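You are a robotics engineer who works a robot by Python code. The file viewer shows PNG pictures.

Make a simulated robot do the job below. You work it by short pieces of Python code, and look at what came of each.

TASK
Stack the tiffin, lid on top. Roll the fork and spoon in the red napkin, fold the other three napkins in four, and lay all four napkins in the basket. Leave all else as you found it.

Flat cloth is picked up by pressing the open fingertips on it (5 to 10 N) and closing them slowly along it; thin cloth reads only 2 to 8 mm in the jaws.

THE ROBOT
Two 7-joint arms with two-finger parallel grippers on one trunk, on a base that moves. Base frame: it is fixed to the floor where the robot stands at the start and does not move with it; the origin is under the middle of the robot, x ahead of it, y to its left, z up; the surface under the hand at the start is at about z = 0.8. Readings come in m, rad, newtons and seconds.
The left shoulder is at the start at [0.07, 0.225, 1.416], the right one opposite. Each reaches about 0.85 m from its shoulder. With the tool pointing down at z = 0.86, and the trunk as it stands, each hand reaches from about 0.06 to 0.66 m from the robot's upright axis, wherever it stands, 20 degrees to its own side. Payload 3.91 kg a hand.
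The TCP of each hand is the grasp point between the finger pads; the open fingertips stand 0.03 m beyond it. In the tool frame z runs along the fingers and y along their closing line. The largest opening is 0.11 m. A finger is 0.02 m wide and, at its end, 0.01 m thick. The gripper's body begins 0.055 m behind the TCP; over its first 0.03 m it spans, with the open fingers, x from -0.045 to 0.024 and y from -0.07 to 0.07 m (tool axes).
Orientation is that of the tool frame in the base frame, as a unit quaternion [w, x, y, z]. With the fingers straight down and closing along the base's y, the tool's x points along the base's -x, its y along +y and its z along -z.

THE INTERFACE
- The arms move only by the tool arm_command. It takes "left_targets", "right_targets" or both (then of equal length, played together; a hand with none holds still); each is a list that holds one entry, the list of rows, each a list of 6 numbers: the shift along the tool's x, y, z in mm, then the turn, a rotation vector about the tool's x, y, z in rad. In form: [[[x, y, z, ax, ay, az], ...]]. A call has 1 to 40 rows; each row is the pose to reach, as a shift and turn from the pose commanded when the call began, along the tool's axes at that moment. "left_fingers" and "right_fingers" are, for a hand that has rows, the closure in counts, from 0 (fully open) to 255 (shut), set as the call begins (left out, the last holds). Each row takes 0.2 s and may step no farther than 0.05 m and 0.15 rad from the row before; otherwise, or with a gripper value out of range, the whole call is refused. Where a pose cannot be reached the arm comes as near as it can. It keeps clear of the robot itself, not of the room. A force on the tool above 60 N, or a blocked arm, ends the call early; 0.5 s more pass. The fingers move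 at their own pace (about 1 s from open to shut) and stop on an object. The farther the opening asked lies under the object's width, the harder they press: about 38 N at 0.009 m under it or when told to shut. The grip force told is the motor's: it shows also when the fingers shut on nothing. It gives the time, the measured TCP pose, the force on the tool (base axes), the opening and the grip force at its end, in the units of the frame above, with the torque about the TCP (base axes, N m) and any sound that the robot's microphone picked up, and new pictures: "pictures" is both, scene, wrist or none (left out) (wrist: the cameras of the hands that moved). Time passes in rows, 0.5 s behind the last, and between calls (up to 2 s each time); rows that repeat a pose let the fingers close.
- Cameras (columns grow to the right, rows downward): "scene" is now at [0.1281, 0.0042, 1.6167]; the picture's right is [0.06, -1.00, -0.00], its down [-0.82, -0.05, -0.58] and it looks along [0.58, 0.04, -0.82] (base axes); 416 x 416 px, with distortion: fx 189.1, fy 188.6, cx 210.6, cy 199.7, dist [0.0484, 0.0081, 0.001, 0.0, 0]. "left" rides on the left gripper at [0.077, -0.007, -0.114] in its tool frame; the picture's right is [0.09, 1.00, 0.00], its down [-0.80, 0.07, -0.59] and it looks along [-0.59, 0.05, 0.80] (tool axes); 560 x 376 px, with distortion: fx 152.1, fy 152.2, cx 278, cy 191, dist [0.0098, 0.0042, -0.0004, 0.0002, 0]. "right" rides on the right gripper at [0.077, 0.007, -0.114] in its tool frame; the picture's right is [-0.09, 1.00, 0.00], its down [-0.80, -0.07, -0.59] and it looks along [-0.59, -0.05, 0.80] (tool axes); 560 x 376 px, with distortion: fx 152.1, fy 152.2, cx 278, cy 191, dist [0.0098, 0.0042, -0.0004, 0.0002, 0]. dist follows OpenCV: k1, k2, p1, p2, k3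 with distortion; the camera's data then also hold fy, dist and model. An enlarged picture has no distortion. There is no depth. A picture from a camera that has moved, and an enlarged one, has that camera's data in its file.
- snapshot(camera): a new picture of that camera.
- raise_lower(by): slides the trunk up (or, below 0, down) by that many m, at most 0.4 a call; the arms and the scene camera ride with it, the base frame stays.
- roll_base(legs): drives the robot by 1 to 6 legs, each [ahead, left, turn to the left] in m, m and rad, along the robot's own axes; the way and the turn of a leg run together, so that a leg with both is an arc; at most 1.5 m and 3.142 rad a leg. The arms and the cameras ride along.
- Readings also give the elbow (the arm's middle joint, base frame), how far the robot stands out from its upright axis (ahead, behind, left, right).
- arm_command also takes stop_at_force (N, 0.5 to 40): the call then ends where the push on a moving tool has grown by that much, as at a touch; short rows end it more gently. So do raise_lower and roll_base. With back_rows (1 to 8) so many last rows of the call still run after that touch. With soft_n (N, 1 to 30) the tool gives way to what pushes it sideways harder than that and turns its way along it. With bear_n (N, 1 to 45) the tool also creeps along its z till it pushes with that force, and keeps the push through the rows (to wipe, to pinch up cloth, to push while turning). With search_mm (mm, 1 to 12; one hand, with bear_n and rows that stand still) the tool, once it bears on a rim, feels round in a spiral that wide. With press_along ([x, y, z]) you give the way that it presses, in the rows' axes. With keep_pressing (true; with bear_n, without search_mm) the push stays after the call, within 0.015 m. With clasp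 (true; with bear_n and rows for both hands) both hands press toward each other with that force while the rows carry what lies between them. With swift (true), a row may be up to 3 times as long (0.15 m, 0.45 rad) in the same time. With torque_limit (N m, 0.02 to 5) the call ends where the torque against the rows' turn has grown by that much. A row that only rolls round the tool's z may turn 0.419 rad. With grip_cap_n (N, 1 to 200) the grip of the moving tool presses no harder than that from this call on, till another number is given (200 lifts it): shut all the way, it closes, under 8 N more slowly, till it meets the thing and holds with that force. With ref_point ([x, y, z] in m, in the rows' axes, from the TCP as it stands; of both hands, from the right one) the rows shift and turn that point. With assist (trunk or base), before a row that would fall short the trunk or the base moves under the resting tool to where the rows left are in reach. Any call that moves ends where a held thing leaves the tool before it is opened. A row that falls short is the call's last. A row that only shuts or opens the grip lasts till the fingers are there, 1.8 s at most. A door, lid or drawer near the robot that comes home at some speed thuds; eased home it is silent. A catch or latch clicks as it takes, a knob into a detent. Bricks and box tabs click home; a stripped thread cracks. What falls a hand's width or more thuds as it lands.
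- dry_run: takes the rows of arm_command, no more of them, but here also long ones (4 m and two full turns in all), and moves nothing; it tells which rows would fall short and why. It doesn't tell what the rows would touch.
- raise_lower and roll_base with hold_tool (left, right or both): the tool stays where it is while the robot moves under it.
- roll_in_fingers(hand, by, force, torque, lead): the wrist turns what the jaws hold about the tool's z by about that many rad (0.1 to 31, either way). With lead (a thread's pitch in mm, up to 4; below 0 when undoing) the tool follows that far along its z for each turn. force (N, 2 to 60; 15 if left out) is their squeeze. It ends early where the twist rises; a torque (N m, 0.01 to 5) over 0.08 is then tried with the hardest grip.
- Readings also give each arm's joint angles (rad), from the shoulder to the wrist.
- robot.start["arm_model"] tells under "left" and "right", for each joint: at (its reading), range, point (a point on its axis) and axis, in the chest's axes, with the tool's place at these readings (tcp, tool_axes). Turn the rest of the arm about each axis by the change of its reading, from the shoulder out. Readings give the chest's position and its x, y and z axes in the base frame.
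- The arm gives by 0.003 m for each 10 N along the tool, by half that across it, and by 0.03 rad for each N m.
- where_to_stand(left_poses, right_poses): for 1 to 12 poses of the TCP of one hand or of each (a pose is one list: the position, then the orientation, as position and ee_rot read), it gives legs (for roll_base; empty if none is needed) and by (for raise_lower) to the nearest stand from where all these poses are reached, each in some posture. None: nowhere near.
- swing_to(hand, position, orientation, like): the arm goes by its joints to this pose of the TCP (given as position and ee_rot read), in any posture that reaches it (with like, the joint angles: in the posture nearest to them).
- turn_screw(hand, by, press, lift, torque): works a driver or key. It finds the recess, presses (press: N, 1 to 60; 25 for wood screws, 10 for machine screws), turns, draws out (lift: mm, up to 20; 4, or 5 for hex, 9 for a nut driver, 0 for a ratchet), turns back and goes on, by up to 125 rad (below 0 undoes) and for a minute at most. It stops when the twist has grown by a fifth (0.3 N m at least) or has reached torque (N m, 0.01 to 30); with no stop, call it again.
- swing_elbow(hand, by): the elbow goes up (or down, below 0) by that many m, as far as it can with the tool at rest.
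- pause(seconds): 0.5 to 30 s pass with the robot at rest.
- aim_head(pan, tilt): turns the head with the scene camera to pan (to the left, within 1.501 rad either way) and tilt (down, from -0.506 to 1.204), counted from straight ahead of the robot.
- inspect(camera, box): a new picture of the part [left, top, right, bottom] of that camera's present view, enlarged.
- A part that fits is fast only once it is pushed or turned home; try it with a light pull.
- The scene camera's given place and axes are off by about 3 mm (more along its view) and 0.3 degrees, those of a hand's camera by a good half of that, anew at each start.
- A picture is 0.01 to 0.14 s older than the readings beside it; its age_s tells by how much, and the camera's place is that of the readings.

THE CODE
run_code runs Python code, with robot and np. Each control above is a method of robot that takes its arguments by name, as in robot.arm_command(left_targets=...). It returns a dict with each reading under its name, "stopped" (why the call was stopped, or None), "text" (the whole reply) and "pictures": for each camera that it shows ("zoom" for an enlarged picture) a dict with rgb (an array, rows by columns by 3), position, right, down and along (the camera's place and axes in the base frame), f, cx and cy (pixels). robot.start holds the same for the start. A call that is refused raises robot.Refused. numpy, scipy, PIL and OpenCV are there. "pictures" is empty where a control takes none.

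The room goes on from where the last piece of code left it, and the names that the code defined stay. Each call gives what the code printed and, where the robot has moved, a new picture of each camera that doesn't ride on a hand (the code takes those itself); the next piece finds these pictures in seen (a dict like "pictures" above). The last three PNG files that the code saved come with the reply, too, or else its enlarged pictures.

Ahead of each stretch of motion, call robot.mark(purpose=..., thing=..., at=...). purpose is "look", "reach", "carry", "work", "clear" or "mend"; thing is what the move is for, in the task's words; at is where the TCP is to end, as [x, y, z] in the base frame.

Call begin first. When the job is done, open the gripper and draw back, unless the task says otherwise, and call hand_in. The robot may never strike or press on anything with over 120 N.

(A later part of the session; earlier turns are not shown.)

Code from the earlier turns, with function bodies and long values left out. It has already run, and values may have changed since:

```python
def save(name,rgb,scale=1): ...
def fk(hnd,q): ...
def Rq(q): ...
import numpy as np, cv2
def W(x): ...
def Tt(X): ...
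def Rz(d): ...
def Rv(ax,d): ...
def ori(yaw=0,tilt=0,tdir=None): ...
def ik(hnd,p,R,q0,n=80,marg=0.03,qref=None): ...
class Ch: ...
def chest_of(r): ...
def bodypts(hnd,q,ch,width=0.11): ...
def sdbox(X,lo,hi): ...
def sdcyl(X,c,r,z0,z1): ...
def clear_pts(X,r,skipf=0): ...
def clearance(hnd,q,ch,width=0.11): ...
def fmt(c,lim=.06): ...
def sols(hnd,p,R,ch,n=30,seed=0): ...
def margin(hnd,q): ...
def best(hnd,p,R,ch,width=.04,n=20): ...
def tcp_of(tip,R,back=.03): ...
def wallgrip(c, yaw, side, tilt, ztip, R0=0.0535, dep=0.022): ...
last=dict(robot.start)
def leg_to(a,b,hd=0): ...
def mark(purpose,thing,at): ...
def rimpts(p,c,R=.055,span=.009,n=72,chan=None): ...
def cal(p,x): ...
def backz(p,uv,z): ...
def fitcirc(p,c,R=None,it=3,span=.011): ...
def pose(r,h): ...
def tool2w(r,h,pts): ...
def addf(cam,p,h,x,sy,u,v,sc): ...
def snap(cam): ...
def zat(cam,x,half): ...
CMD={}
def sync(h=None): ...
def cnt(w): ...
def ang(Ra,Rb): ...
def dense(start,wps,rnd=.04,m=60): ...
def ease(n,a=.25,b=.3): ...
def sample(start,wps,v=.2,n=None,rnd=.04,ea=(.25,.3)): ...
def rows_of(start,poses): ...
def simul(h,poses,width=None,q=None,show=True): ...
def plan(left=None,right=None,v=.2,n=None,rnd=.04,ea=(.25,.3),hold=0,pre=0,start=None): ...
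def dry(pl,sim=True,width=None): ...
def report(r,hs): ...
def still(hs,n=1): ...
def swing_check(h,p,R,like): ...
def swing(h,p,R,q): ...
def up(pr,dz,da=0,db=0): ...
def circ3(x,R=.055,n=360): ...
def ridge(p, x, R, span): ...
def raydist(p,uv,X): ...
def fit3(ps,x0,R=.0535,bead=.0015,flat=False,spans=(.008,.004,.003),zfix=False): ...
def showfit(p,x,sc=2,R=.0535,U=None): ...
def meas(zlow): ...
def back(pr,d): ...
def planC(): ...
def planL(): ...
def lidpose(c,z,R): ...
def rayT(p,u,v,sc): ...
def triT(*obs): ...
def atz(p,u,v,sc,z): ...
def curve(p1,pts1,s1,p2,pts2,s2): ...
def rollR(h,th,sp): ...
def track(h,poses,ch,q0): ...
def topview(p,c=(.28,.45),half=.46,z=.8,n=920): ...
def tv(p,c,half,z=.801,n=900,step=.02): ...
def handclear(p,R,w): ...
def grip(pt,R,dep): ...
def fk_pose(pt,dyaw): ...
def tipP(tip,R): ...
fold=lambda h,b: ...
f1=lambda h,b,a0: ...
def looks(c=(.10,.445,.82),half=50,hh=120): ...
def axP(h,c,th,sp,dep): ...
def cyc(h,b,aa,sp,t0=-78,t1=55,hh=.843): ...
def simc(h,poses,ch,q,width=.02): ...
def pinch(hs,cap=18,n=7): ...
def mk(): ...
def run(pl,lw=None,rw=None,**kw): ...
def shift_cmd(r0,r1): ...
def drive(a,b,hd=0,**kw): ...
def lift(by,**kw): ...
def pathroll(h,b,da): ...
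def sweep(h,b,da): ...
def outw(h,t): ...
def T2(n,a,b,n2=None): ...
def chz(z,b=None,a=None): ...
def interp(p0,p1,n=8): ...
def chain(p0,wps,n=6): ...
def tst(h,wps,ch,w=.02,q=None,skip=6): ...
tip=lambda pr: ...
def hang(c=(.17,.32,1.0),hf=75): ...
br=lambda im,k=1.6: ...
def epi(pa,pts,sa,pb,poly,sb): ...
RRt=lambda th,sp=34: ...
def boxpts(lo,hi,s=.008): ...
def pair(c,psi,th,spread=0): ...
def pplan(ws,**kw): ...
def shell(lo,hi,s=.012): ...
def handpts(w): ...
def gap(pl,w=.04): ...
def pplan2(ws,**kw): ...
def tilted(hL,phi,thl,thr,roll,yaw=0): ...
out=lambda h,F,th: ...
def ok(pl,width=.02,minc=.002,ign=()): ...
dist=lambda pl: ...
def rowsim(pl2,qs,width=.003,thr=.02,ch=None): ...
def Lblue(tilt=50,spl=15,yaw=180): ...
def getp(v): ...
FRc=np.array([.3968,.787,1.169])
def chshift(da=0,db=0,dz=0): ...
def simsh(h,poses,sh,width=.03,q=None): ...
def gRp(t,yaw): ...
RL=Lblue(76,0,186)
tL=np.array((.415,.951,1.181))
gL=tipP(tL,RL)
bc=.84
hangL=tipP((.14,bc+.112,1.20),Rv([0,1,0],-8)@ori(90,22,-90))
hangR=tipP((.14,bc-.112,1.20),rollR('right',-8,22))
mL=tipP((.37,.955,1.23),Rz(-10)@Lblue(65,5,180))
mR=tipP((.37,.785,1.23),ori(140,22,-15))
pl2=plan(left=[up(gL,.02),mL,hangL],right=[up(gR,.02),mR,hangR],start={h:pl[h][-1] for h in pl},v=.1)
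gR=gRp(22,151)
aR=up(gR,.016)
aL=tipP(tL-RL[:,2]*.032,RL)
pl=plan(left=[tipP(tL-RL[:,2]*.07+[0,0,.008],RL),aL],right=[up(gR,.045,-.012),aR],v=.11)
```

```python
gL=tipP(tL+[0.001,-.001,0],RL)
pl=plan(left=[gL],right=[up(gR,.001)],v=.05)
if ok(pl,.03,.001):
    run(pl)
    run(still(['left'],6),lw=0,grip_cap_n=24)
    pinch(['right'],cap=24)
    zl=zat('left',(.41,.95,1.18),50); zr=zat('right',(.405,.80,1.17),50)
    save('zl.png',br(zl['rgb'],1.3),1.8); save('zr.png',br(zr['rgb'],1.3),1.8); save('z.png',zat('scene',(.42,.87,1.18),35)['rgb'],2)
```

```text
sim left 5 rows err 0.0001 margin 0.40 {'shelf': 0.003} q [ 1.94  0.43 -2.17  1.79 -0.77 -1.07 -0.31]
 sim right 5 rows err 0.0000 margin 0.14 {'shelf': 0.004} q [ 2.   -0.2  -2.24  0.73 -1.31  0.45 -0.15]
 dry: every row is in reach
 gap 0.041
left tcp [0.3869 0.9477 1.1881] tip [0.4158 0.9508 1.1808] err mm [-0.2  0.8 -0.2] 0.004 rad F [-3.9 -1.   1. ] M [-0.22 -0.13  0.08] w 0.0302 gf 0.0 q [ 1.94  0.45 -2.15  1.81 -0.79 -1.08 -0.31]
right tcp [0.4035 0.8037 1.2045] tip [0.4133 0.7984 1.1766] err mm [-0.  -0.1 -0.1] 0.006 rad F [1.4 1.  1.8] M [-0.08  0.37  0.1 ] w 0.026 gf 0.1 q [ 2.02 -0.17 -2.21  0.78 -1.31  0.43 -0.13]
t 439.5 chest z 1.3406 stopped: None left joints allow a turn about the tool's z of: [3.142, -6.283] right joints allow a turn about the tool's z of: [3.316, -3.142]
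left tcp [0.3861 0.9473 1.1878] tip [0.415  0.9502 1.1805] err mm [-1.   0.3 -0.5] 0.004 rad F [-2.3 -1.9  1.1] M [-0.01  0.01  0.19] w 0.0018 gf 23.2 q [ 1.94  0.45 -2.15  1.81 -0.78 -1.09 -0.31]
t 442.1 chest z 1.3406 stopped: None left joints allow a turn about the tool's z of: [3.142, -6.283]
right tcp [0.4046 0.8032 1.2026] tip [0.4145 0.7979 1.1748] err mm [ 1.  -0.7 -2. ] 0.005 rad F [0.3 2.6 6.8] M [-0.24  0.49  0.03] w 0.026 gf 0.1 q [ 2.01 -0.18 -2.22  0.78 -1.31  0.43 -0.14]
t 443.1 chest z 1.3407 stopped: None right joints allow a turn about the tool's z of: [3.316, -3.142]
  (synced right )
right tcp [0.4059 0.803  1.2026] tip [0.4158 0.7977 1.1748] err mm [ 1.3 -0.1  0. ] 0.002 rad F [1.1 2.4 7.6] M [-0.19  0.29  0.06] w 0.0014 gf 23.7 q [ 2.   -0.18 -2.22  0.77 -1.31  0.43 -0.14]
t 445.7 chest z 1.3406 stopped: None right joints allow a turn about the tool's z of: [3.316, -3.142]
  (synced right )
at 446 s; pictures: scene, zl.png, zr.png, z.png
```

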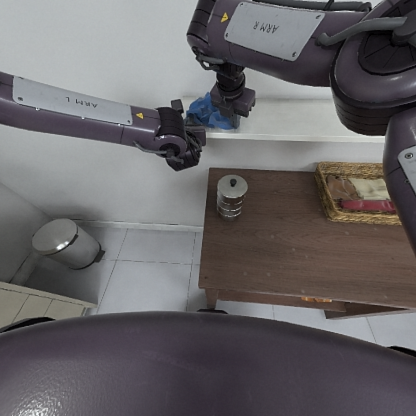

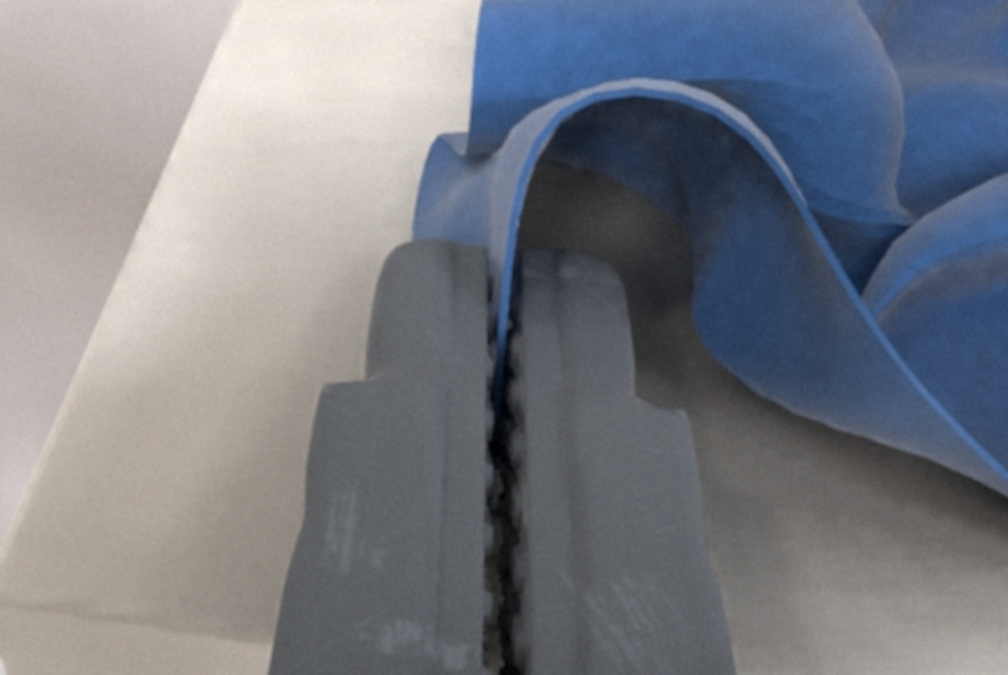

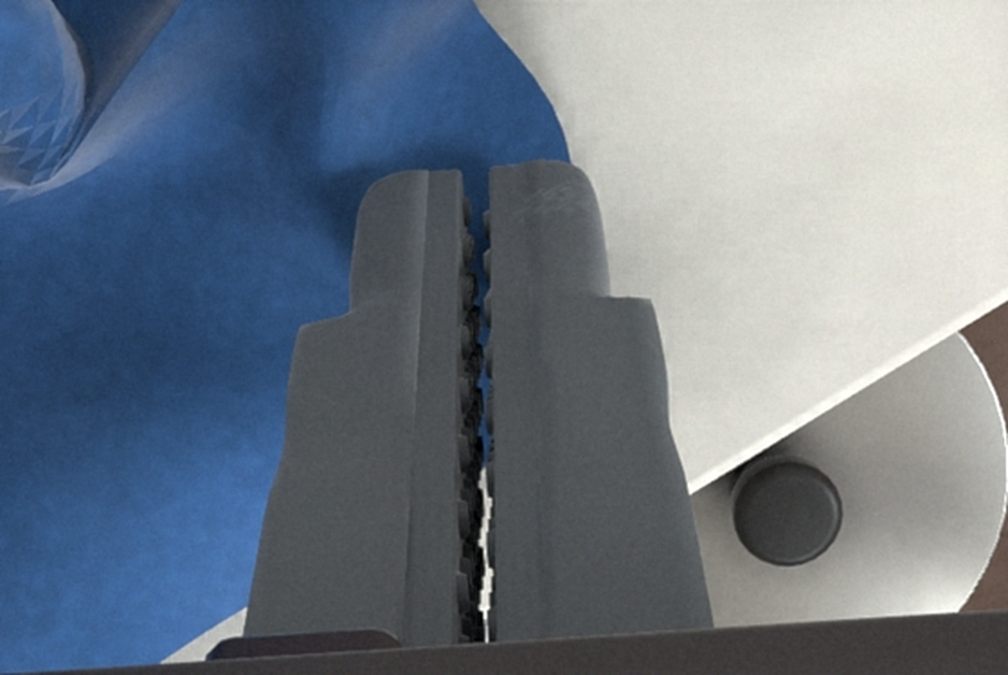

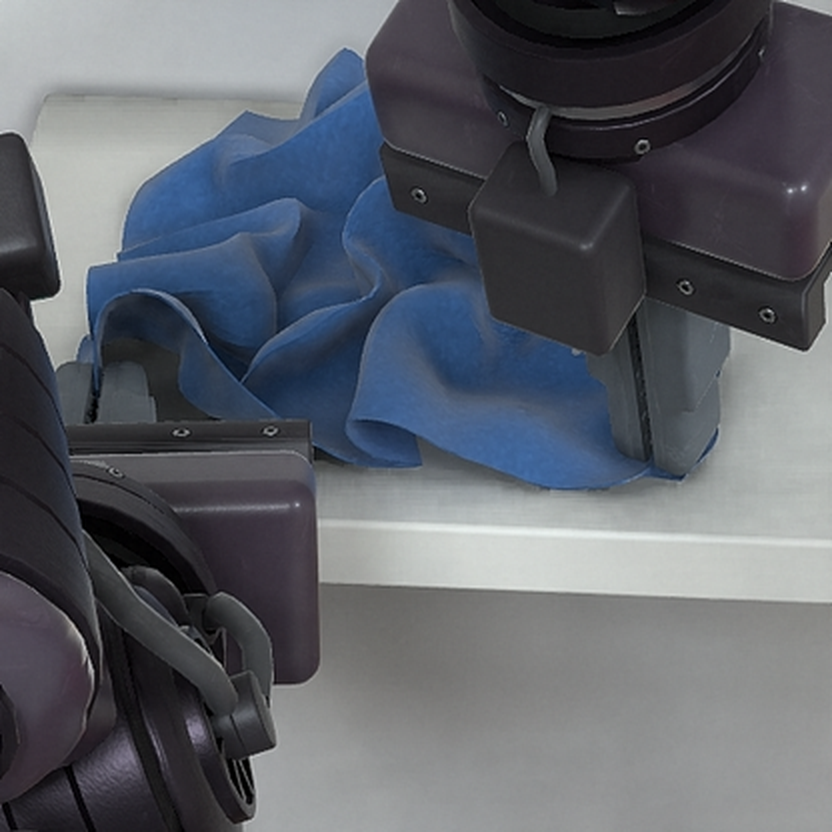

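```python
mark('carry','blue napkin',(.14,.73,1.25))
gL=CMD['left']; gR=CMD['right']
mL=tipP((.392,.957,1.225),Rz(-8)@Lblue(68,3,180)); mR=tipP((.392,.785,1.225),ori(143,22,-22))
pl=plan(left=[up(gL,.015),mL],right=[up(gR,.015),mR],v=.06)
if ok(pl,.003,.001):
    run(pl)
    zl=zat('left',(.41,.95,1.21),60); zr=zat('right',(.395,.79,1.21),60)
    save('zl.png',br(zl['rgb'],1.3),1.8); save('zr.png',br(zr['rgb'],1.3),1.8); save('z.png',zat('scene',(.42,.87,1.2),35)['rgb'],2)
```

```text
sim left 12 rows err 0.0002 margin 0.27 {'shelf': 0.008} q [ 2.21  0.68 -2.29  1.98 -0.46 -0.68 -0.61]
 sim right 12 rows err 0.0002 margin 0.11 {'shelf': 0.005} q [ 2.12 -0.04 -2.09  0.95 -1.36  0.38  0.01]
 dry: every row is in reach
 gap 0.042
left tcp [0.3643 0.9617 1.2362] tip [0.3917 0.9573 1.2249] err mm [-0.2  0.3 -0. ] 0.005 rad F [-1.3 -2.4 -0.5] M [ 0.18 -0.08  0.21] w 0.0018 gf 22.9 q [ 2.12  0.76 -2.17  2.   -0.52 -0.71 -0.68]
right tcp [0.381  0.7897 1.2499] tip [0.3912 0.7853 1.222 ] err mm [-0.6  0.5 -2.9] 0.009 rad F [2.4 1.2 1. ] M [-0.05  0.5  -0.14] w 0.0014 gf 23.4 q [ 2.15 -0.04 -2.14  1.   -1.33  0.42  0.06]
t 448.7 chest z 1.3401 stopped: None left joints allow a turn about the tool's z of: [2.618, -6.283] right joints allow a turn about the tool's z of: [2.967, -3.316]
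at 449 s; pictures: scene, zl.png, zr.png, z.png
```

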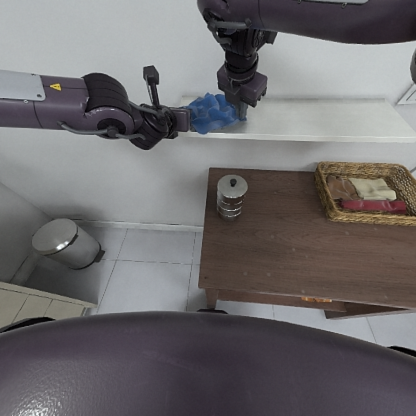

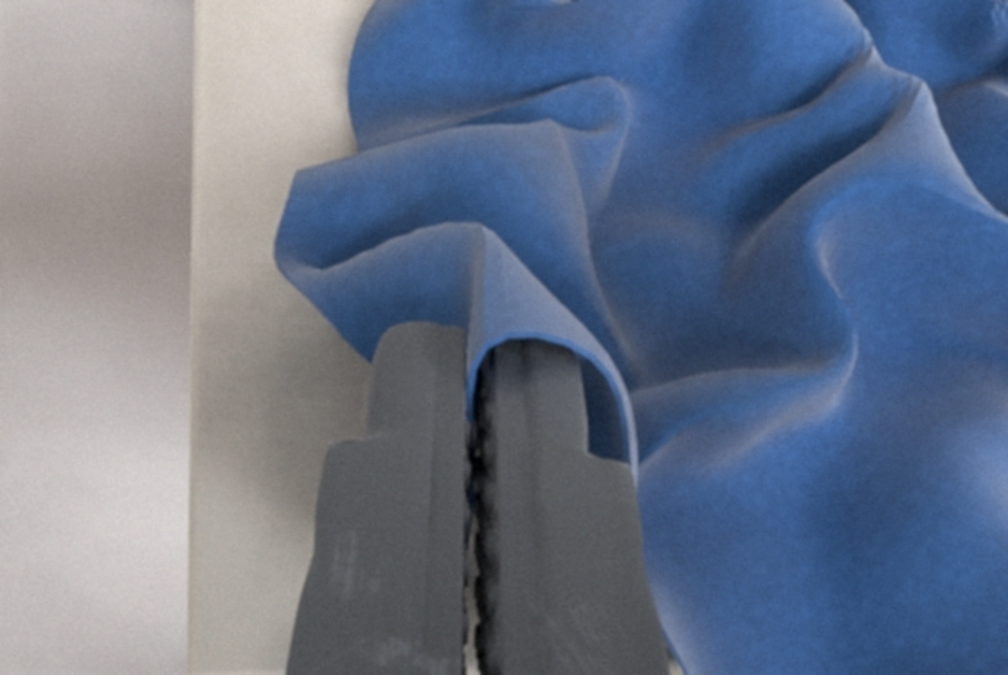

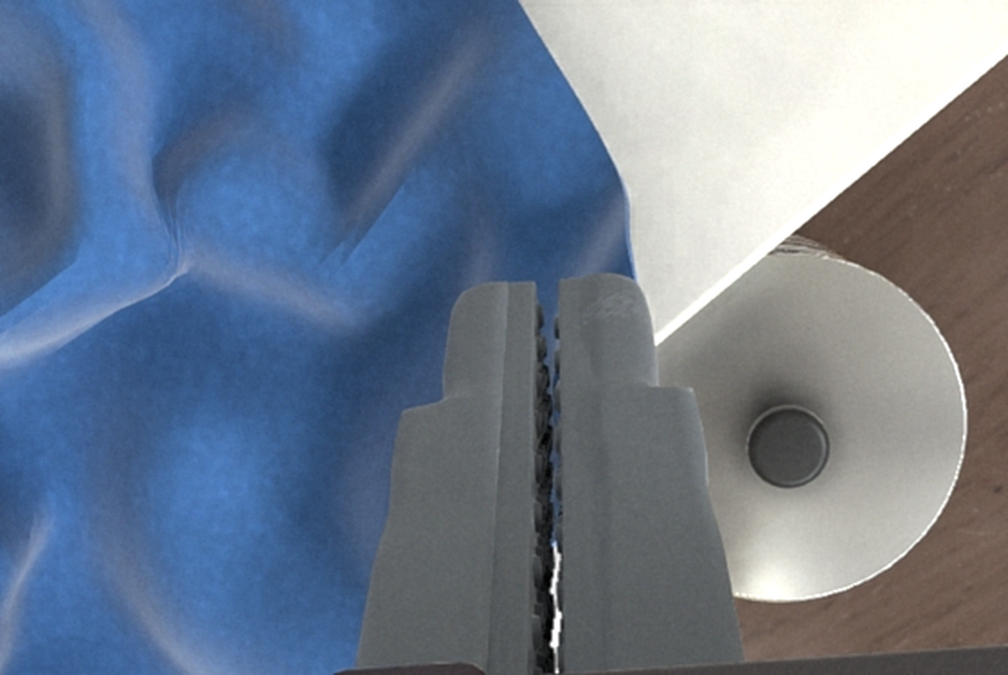

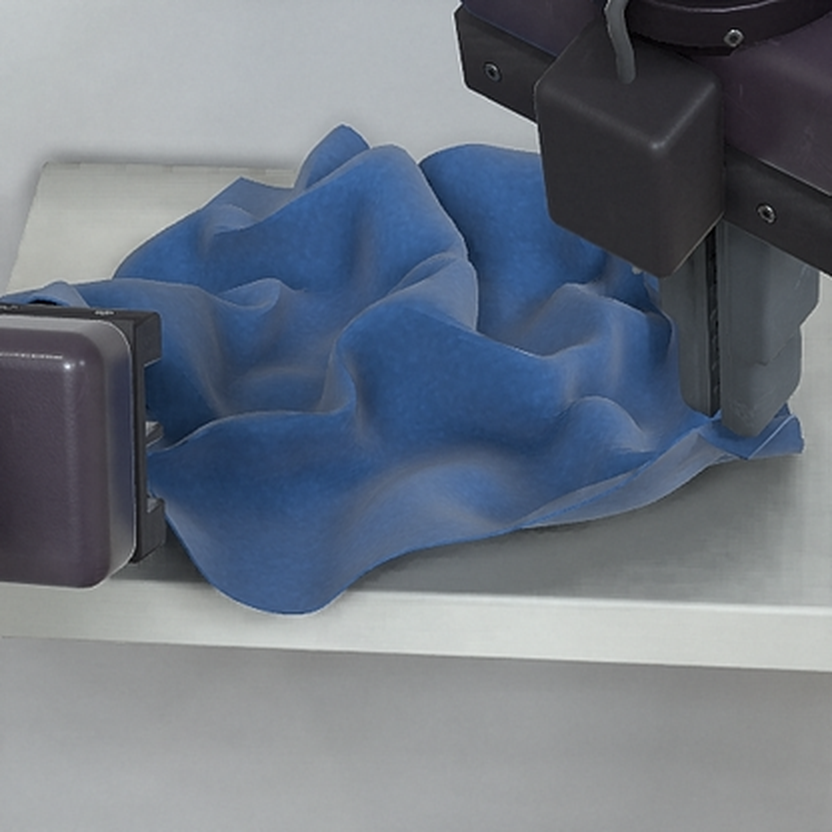

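```python
bc=.845
def hangLp(a,b,z,th,sp=18): return tipP((a,b,z),Rv([0,1,0],th)@ori(90,sp,-90))
def hangRp(a,b,z,th,sp=22): return tipP((a,b,z),rollR('right',th,sp))
w1L=tipP((.31,.962,1.255),Rz(-40)@Lblue(45,8,180)); w1R=tipP((.31,.757,1.255),ori(118,22,20))
pl=plan(left=[w1L,hangLp(.21,bc+.11,1.262,-22),hangLp(.125,bc+.112,1.245,-14)],right=[w1R,hangRp(.21,bc-.108,1.255,-20),hangRp(.125,bc-.112,1.235,-14)],v=.1)
print(len(pl['left'])); print([round(float(np.linalg.norm(tip(a)-tip(b))),3) for a,b in zip(pl['left'],pl['right'])][::3])
good=ok(pl,.003,.005)
```

```text
44
[0.172, 0.175, 0.179, 0.185, 0.192, 0.2, 0.204, 0.207, 0.211, 0.214, 0.218, 0.221, 0.222, 0.223, 0.224]
 sim left 44 rows err 0.0002 margin 0.19 {'shelf': 0.048} q [ 2.73  0.92 -2.17  2.32 -0.99  0.55 -1.67]
 sim right 44 rows err 0.0002 margin 0.15 {'shelf': 0.051} q [ 2.18  1.05 -1.61  2.32 -1.26  0.42  1.39]
Traceback (most recent call last):
  File "code203", line 7, in <module>
    good=ok(pl,.003,.005)
  File "code161", line 8, in ok
    t=robot.dry_run(**{k+'_targets':[rows_of(CMD[k],ps)] for k,ps in pl.items()})['text']; print(' dry:',t[:400])
      ~~~~~~~~~~~~~^^^^^^^^^^^^^^^^^^^^^^^^^^^^^^^^^^^^^^^^^^^^^^^^^^^^^^^^^^^^^^
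Refused: the rows must be a list of 1 to 40 entries
at 449 s; pictures: none, as the robot has not moved
```

```python
pl=plan(left=[w1L,hangLp(.21,bc+.11,1.262,-22),hangLp(.125,bc+.112,1.245,-14)],right=[w1R,hangRp(.21,bc-.108,1.255,-20),hangRp(.125,bc-.112,1.235,-14)],n=36)
if ok(pl,.003,.005):
    run(pl)
    l=snap('left'); rr=snap('right'); save('l.png',l['rgb'],2); save('r.png',rr['rgb'],2)
    save('z.png',zat('scene',(.14,.845,1.12),75)['rgb'],2)
```

```text
sim left 36 rows err 0.0002 margin 0.19 {'shelf': 0.048} q [ 2.74  0.92 -2.17  2.32 -0.99  0.55 -1.67]
 sim right 36 rows err 0.0002 margin 0.15 {'shelf': 0.051} q [ 2.18  1.05 -1.6   2.32 -1.26  0.42  1.39]
 dry: every row is in reach
 gap 0.082
left tcp [0.1176 0.9672 1.2733] tip [0.1245 0.958  1.2456] err mm [-0.5  0.9  0.6] 0.005 rad F [ 0.9 -1.3 -0.9] M [ 0.05 -0.06  0.01] w 0.0018 gf 23.2 q [ 2.6   0.98 -2.    2.32 -1.12  0.53 -1.7 ]
right tcp [0.1185 0.7231 1.2602] tip [0.1251 0.7343 1.2332] err mm [ 0.2  1.4 -1.8] 0.005 rad F [ 1.3 -1.7 -0.5] M [0.28 0.08 0.08] w 0.0013 gf 23.2 q [ 2.24  1.04 -1.66  2.33 -1.23  0.43  1.41]
t 457.1 chest z 1.3395 stopped: None left joints allow a turn about the tool's z of: [1.396, -4.712] right joints allow a turn about the tool's z of: [1.571, -4.363]
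at 459 s; pictures: scene, l.png, r.png, z.png
```

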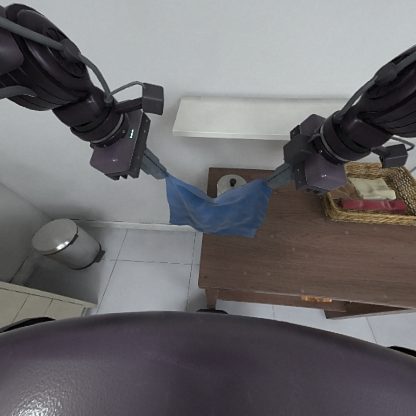

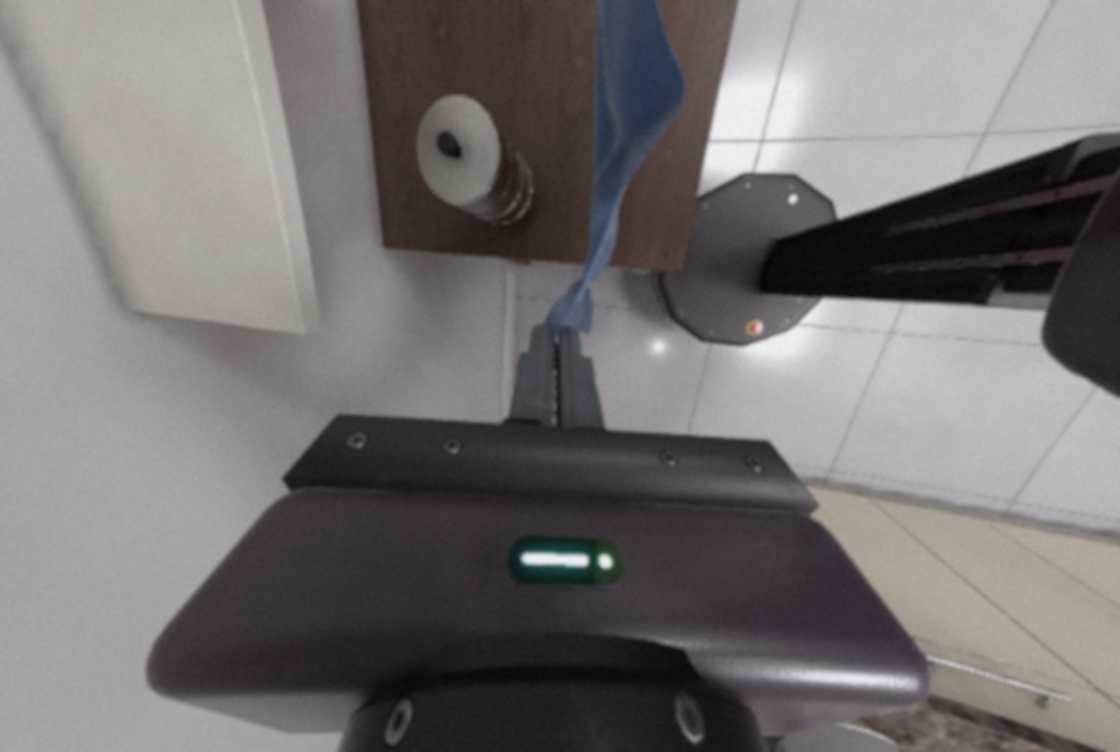

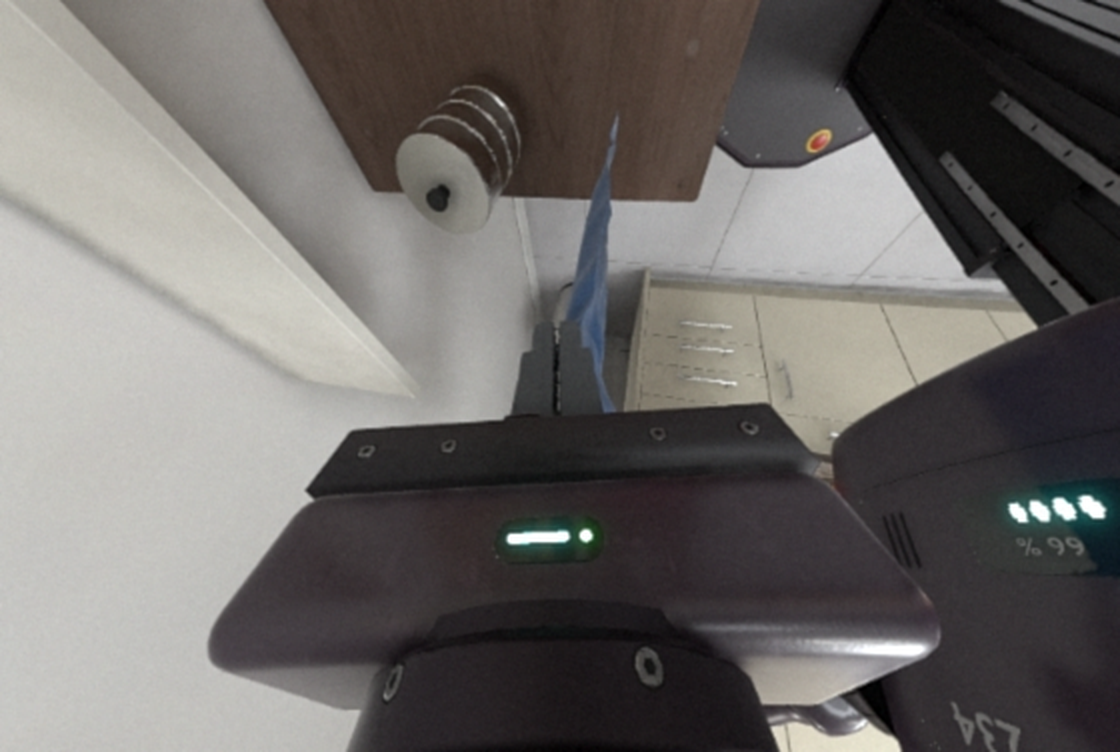

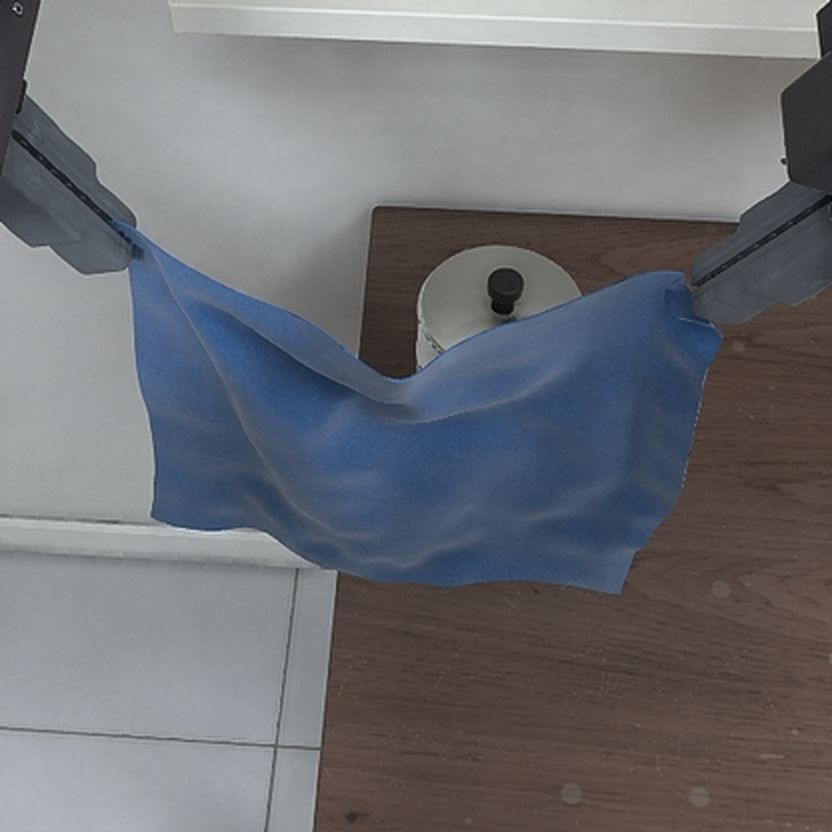

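```python
z1=zat('scene',(.125,.74,1.225),20); save('z1.png',br(z1['rgb'],1.2),2)
z2=zat('left',(.125,.745,1.22),25); save('z2.png',br(z2['rgb'],1.3),1.8)
z3=zat('scene',(.125,.95,1.24),20); save('z3.png',br(z3['rgb'],1.2),2)
zs=zat('scene',(.14,.845,1.12),75)
print(triT((zs,620,593,2),(rr,616,115,2)))
```

```text
(array([0.1208, 0.722 , 0.9802]), [0.001, 0.001])
at 460 s; pictures: z1.png, z2.png, z3.png
```

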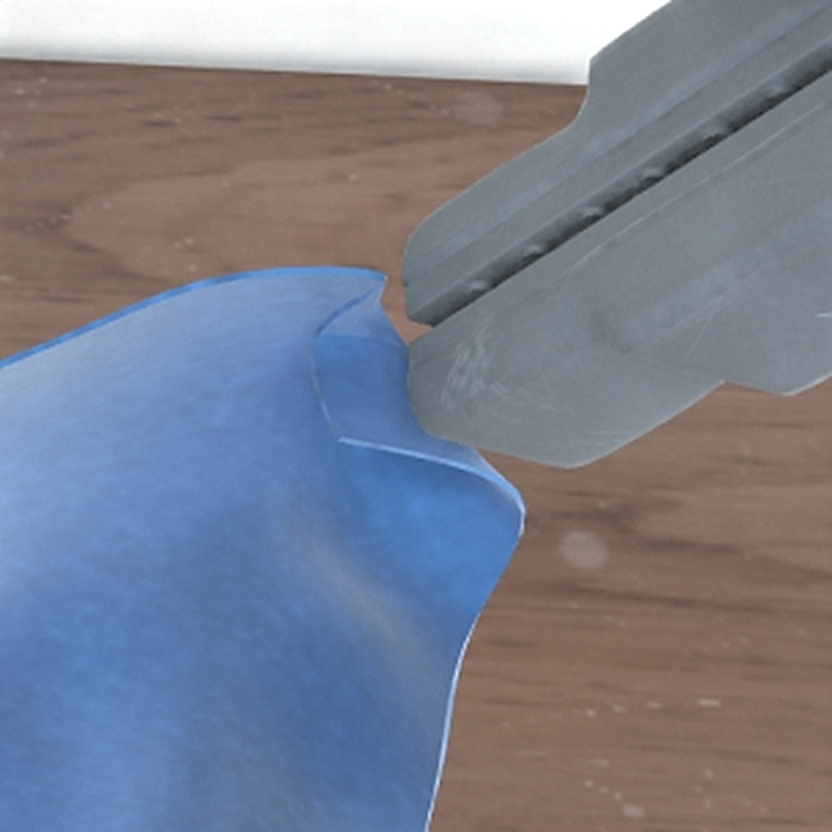

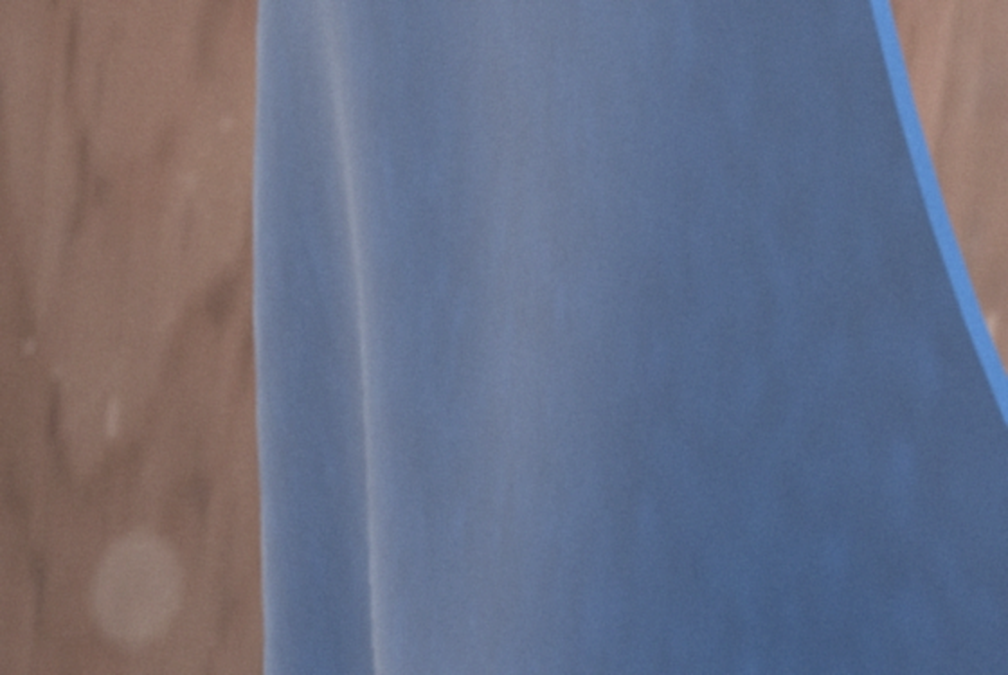

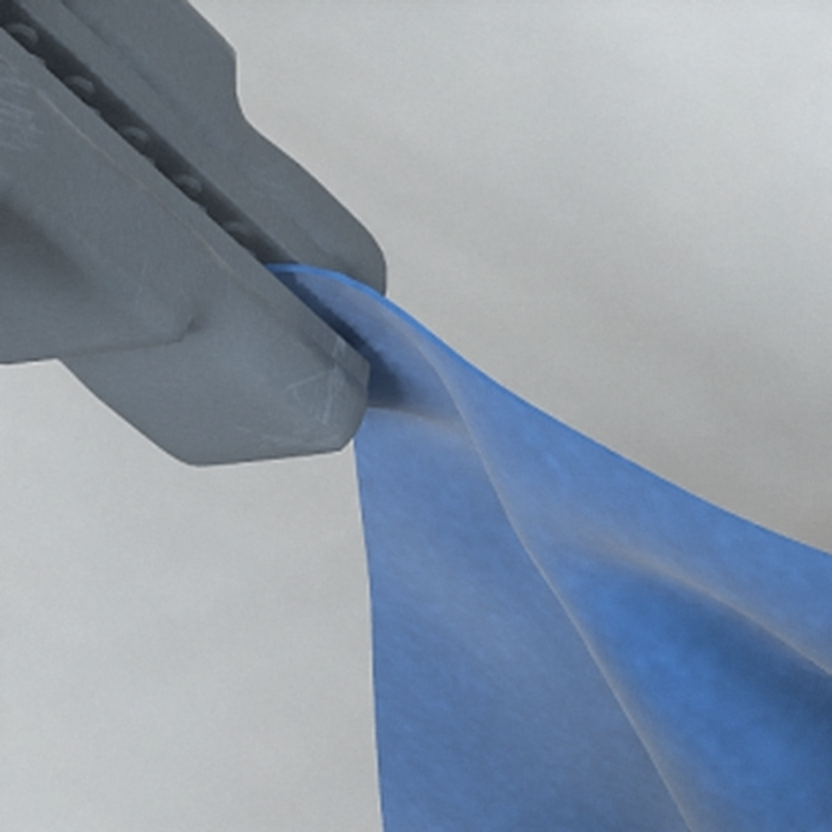

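```python
mark('carry','blue napkin',(.125,.06,1.235))
r=drive(-.263,.167)
zs=zat('scene',(.14,.17,1.12),75); save('z.png',zs['rgb'],2)
l=snap('left'); rr=snap('right'); save('l.png',l['rgb'],2); save('r.png',rr['rgb'],2)
```

```text
left tcp [0.1223 0.3    1.2725] tip [0.1291 0.2908 1.2448] err mm [-0.2  0.4  0.2] 0.005 rad F [-0.8 -1.8  0.6] M [ 0.11 -0.22  0.16] w 0.0018 gf 23.0 q [ 2.6   0.98 -2.    2.32 -1.12  0.53 -1.7 ]
right tcp [0.1234 0.0559 1.2607] tip [0.13   0.0671 1.2336] err mm [ 0.1  0.5 -0.7] 0.005 rad F [ 1.3 -2.5 -1.1] M [ 0.37 -0.04  0.15] w 0.0013 gf 23.2 q [ 2.24  1.04 -1.66  2.33 -1.23  0.44  1.41]
t 463.7 chest z 1.3395 stopped: None
base [-0.2647  0.1732  0.    ] -0.11990313459582641
at 464 s; pictures: scene, z.png, l.png, r.png
```

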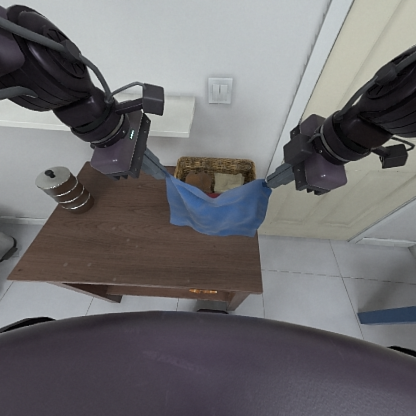

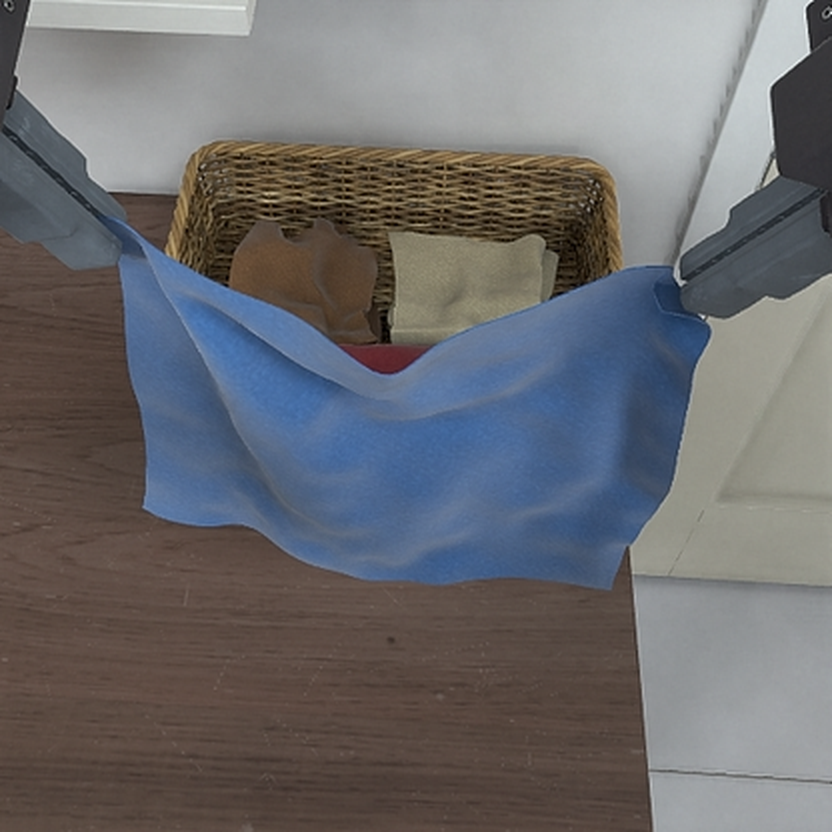

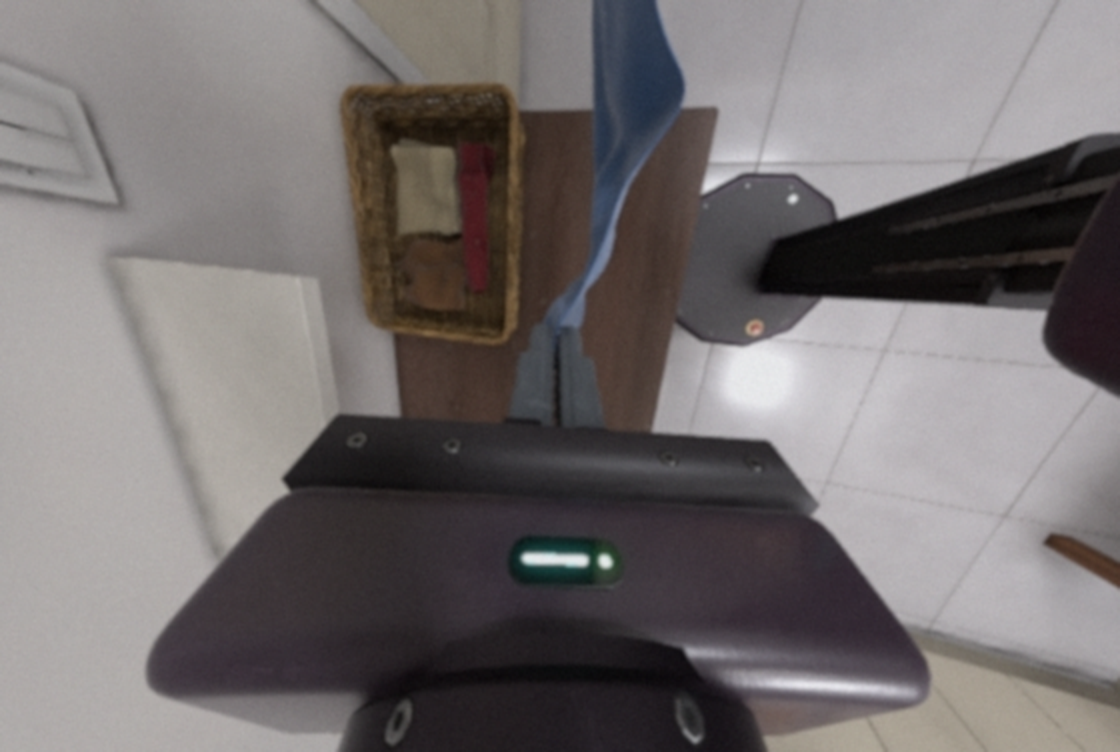

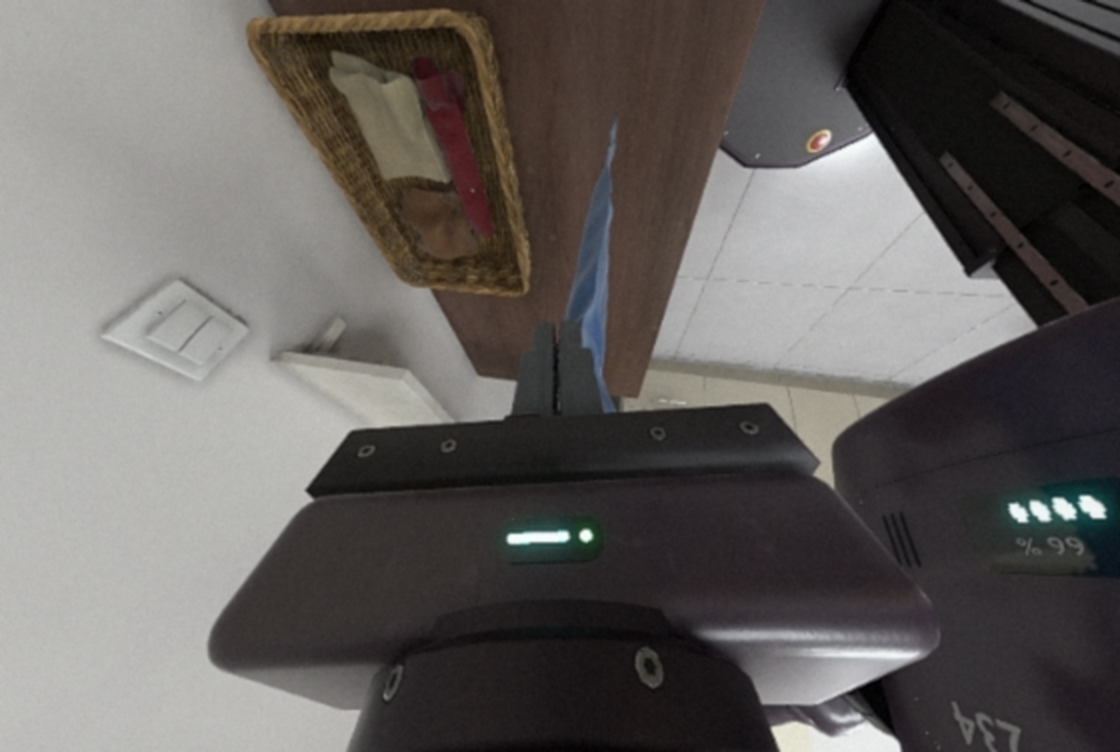

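```python
mark('work','blue napkin',(.10,.057,1.12))
bc=.178
pl=plan(left=[hangLp(.10,bc+.1215,1.10,2,16)],right=[hangRp(.10,bc-.1215,1.087,2,22)],v=.09)
if ok(pl,.003,.005):
    run(pl)
    zs=zat('scene',(.10,.178,.97),55); save('z.png',zs['rgb'],2)
    l=snap('left'); rr=snap('right'); save('l.png',l['rgb'],2); save('r.png',rr['rgb'],2)
```

```text
sim left 11 rows err 0.0002 margin 0.19 {} q [ 2.28  0.9  -2.21  2.28 -0.98  0.38 -1.76]
 sim right 11 rows err 0.0002 margin 0.19 {} q [ 1.93  1.04 -1.9   2.27 -1.08  0.29  1.29]
 dry: every row is in reach
 gap 0.174
left tcp [0.1015 0.3075 1.1291] tip [0.1006 0.2993 1.1003] err mm [ 0.5 -0.3  0.3] 0.006 rad F [-0.2  0.5  1.6] M [-0.19 -0.05  0.29] w 0.0018 gf 23.1 q [ 2.27  0.92 -2.19  2.3  -1.    0.37 -1.76]
right tcp [0.1003 0.0445 1.1139] tip [0.0992 0.0557 1.0861] err mm [-0.7 -0.7 -0.9] 0.005 rad F [ 1.3 -1.9  0.5] M [0.25 0.17 0.21] w 0.0013 gf 23.7 q [ 1.92  1.05 -1.88  2.29 -1.1   0.28  1.3 ]
t 466.8 chest z 1.3397 stopped: None left joints allow a turn about the tool's z of: [1.222, -4.712] right joints allow a turn about the tool's z of: [1.745, -4.363]
at 467 s; pictures: scene, z.png, l.png, r.png
```

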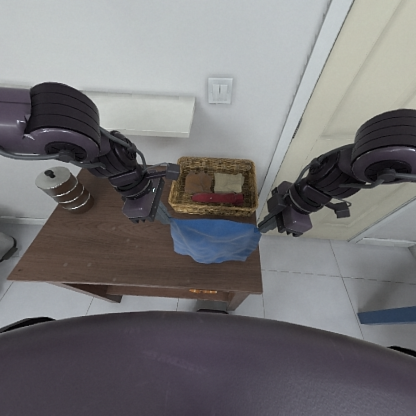

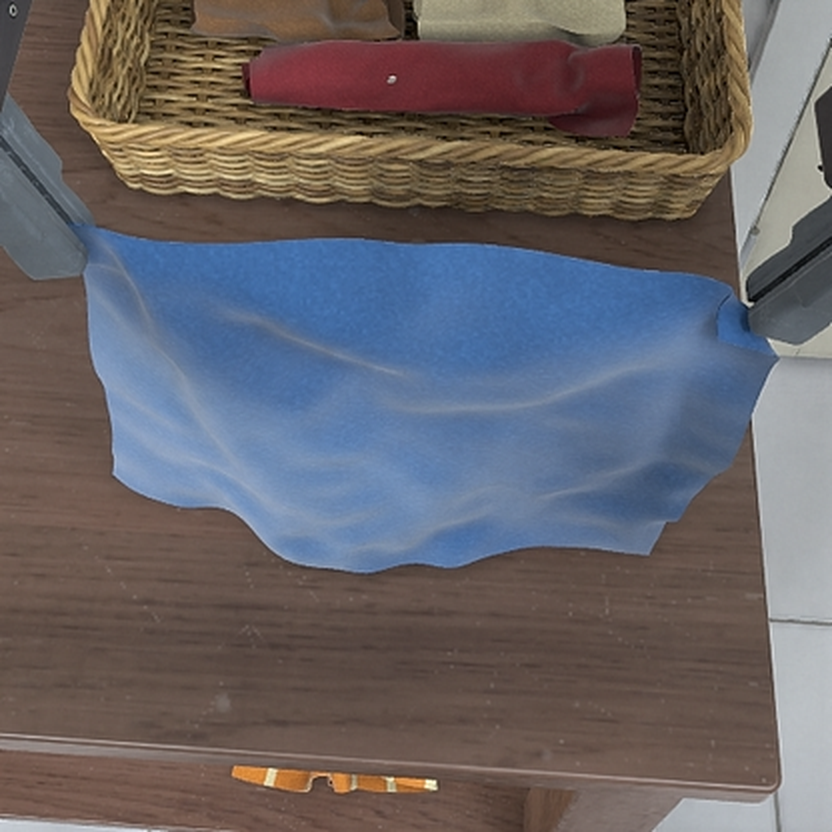

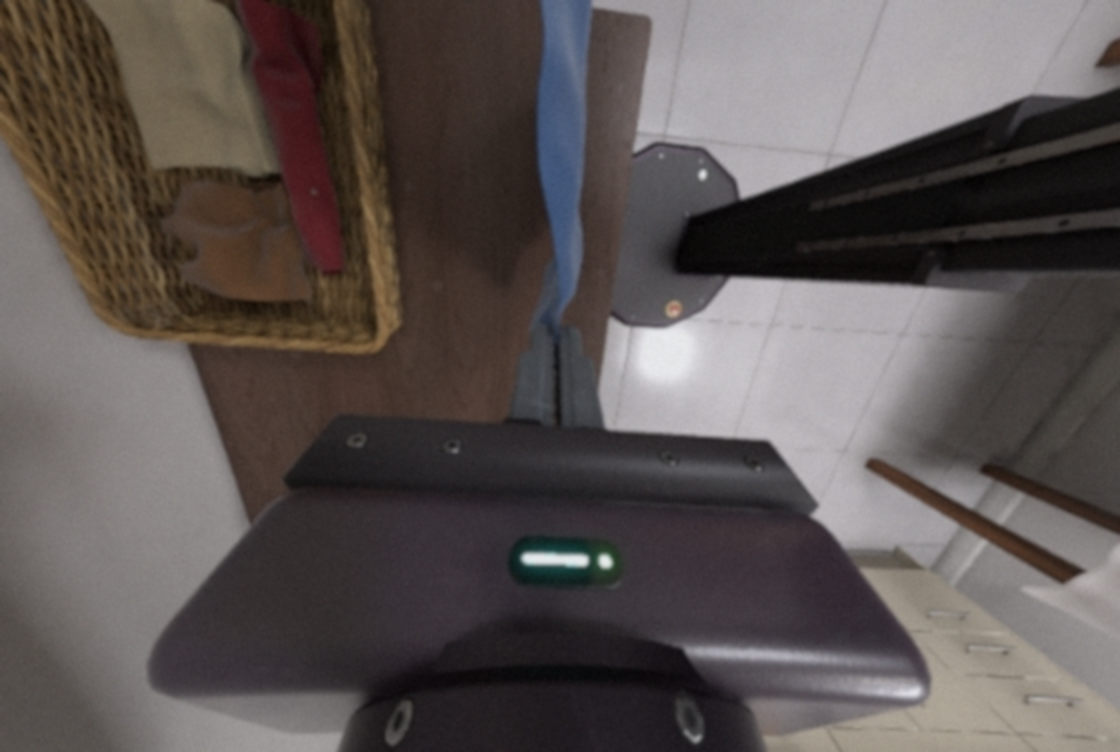

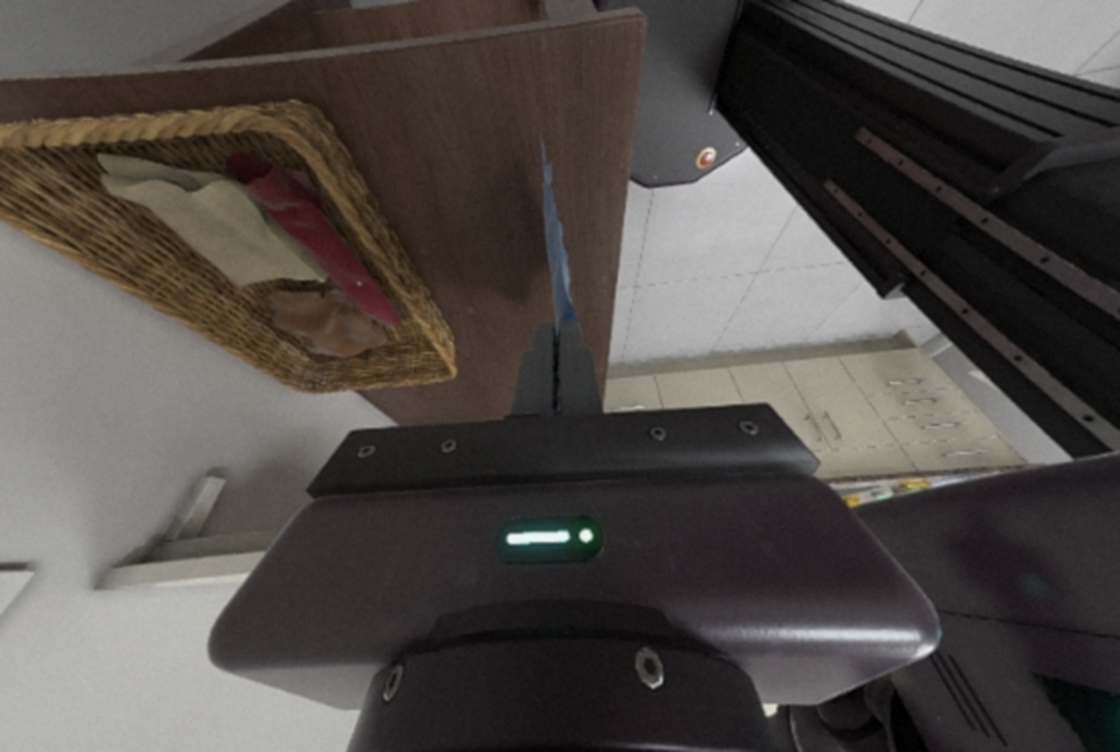

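```python
zl=zat('left',(.11,.3,.85),40); save('zl.png',br(zl['rgb'],1.3),1.8)
print(triT((zs,650,554,2),(rr,541,135,2)))
for zz in (.825,.835,.845): print(atz(zs,113,473,2,zz), atz(zs,360,571,2,zz))
```

```text
(array([0.0969, 0.0583, 0.8249]), [0.0006, 0.0006])
[0.1212 0.3298 0.825 ] [0.08   0.2006 0.825 ]
[0.1176 0.3276 0.835 ] [0.077  0.2002 0.835 ]
[0.114  0.3254 0.845 ] [0.074  0.1998 0.845 ]
at 467 s; pictures: zl.png
```

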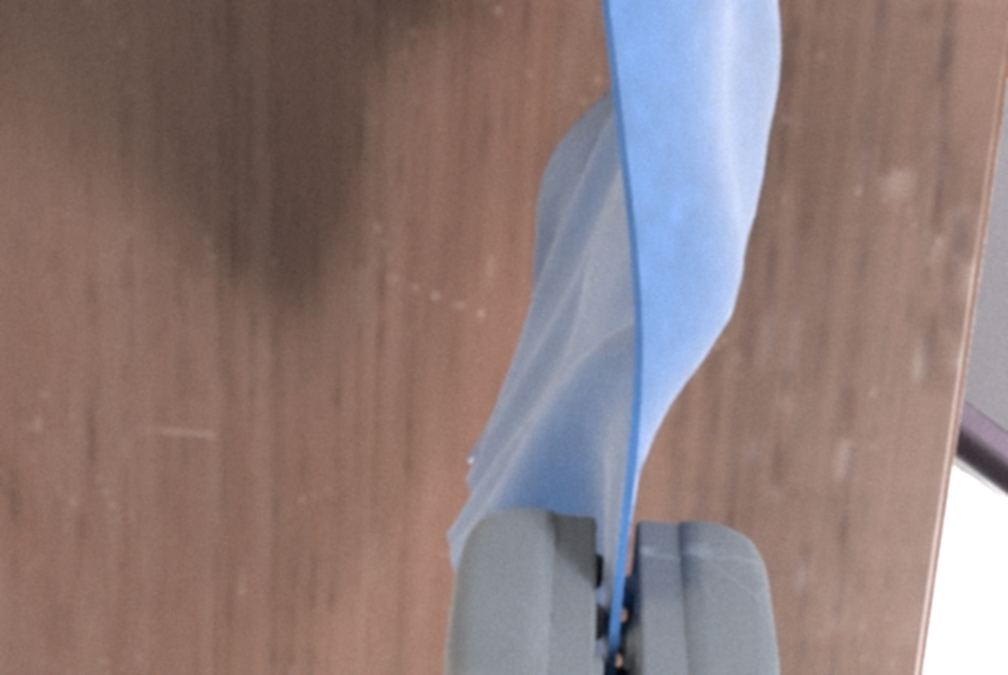

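```python
print(triT((zs,113,473,2),(zl,470,461,1.8)))
print(triT((zs,113,473,2),(zl,450,535,1.8)))
zq=zat('scene',(.10,.065,1.075),16); save('z1.png',br(zq['rgb'],1.2),2)
```

```text
(array([0.113 , 0.3249, 0.8477]), [0.0002, 0.0002])
(array([0.1173, 0.3355, 0.835 ]), [0.0078, 0.0078])
at 467 s; pictures: z1.png
```

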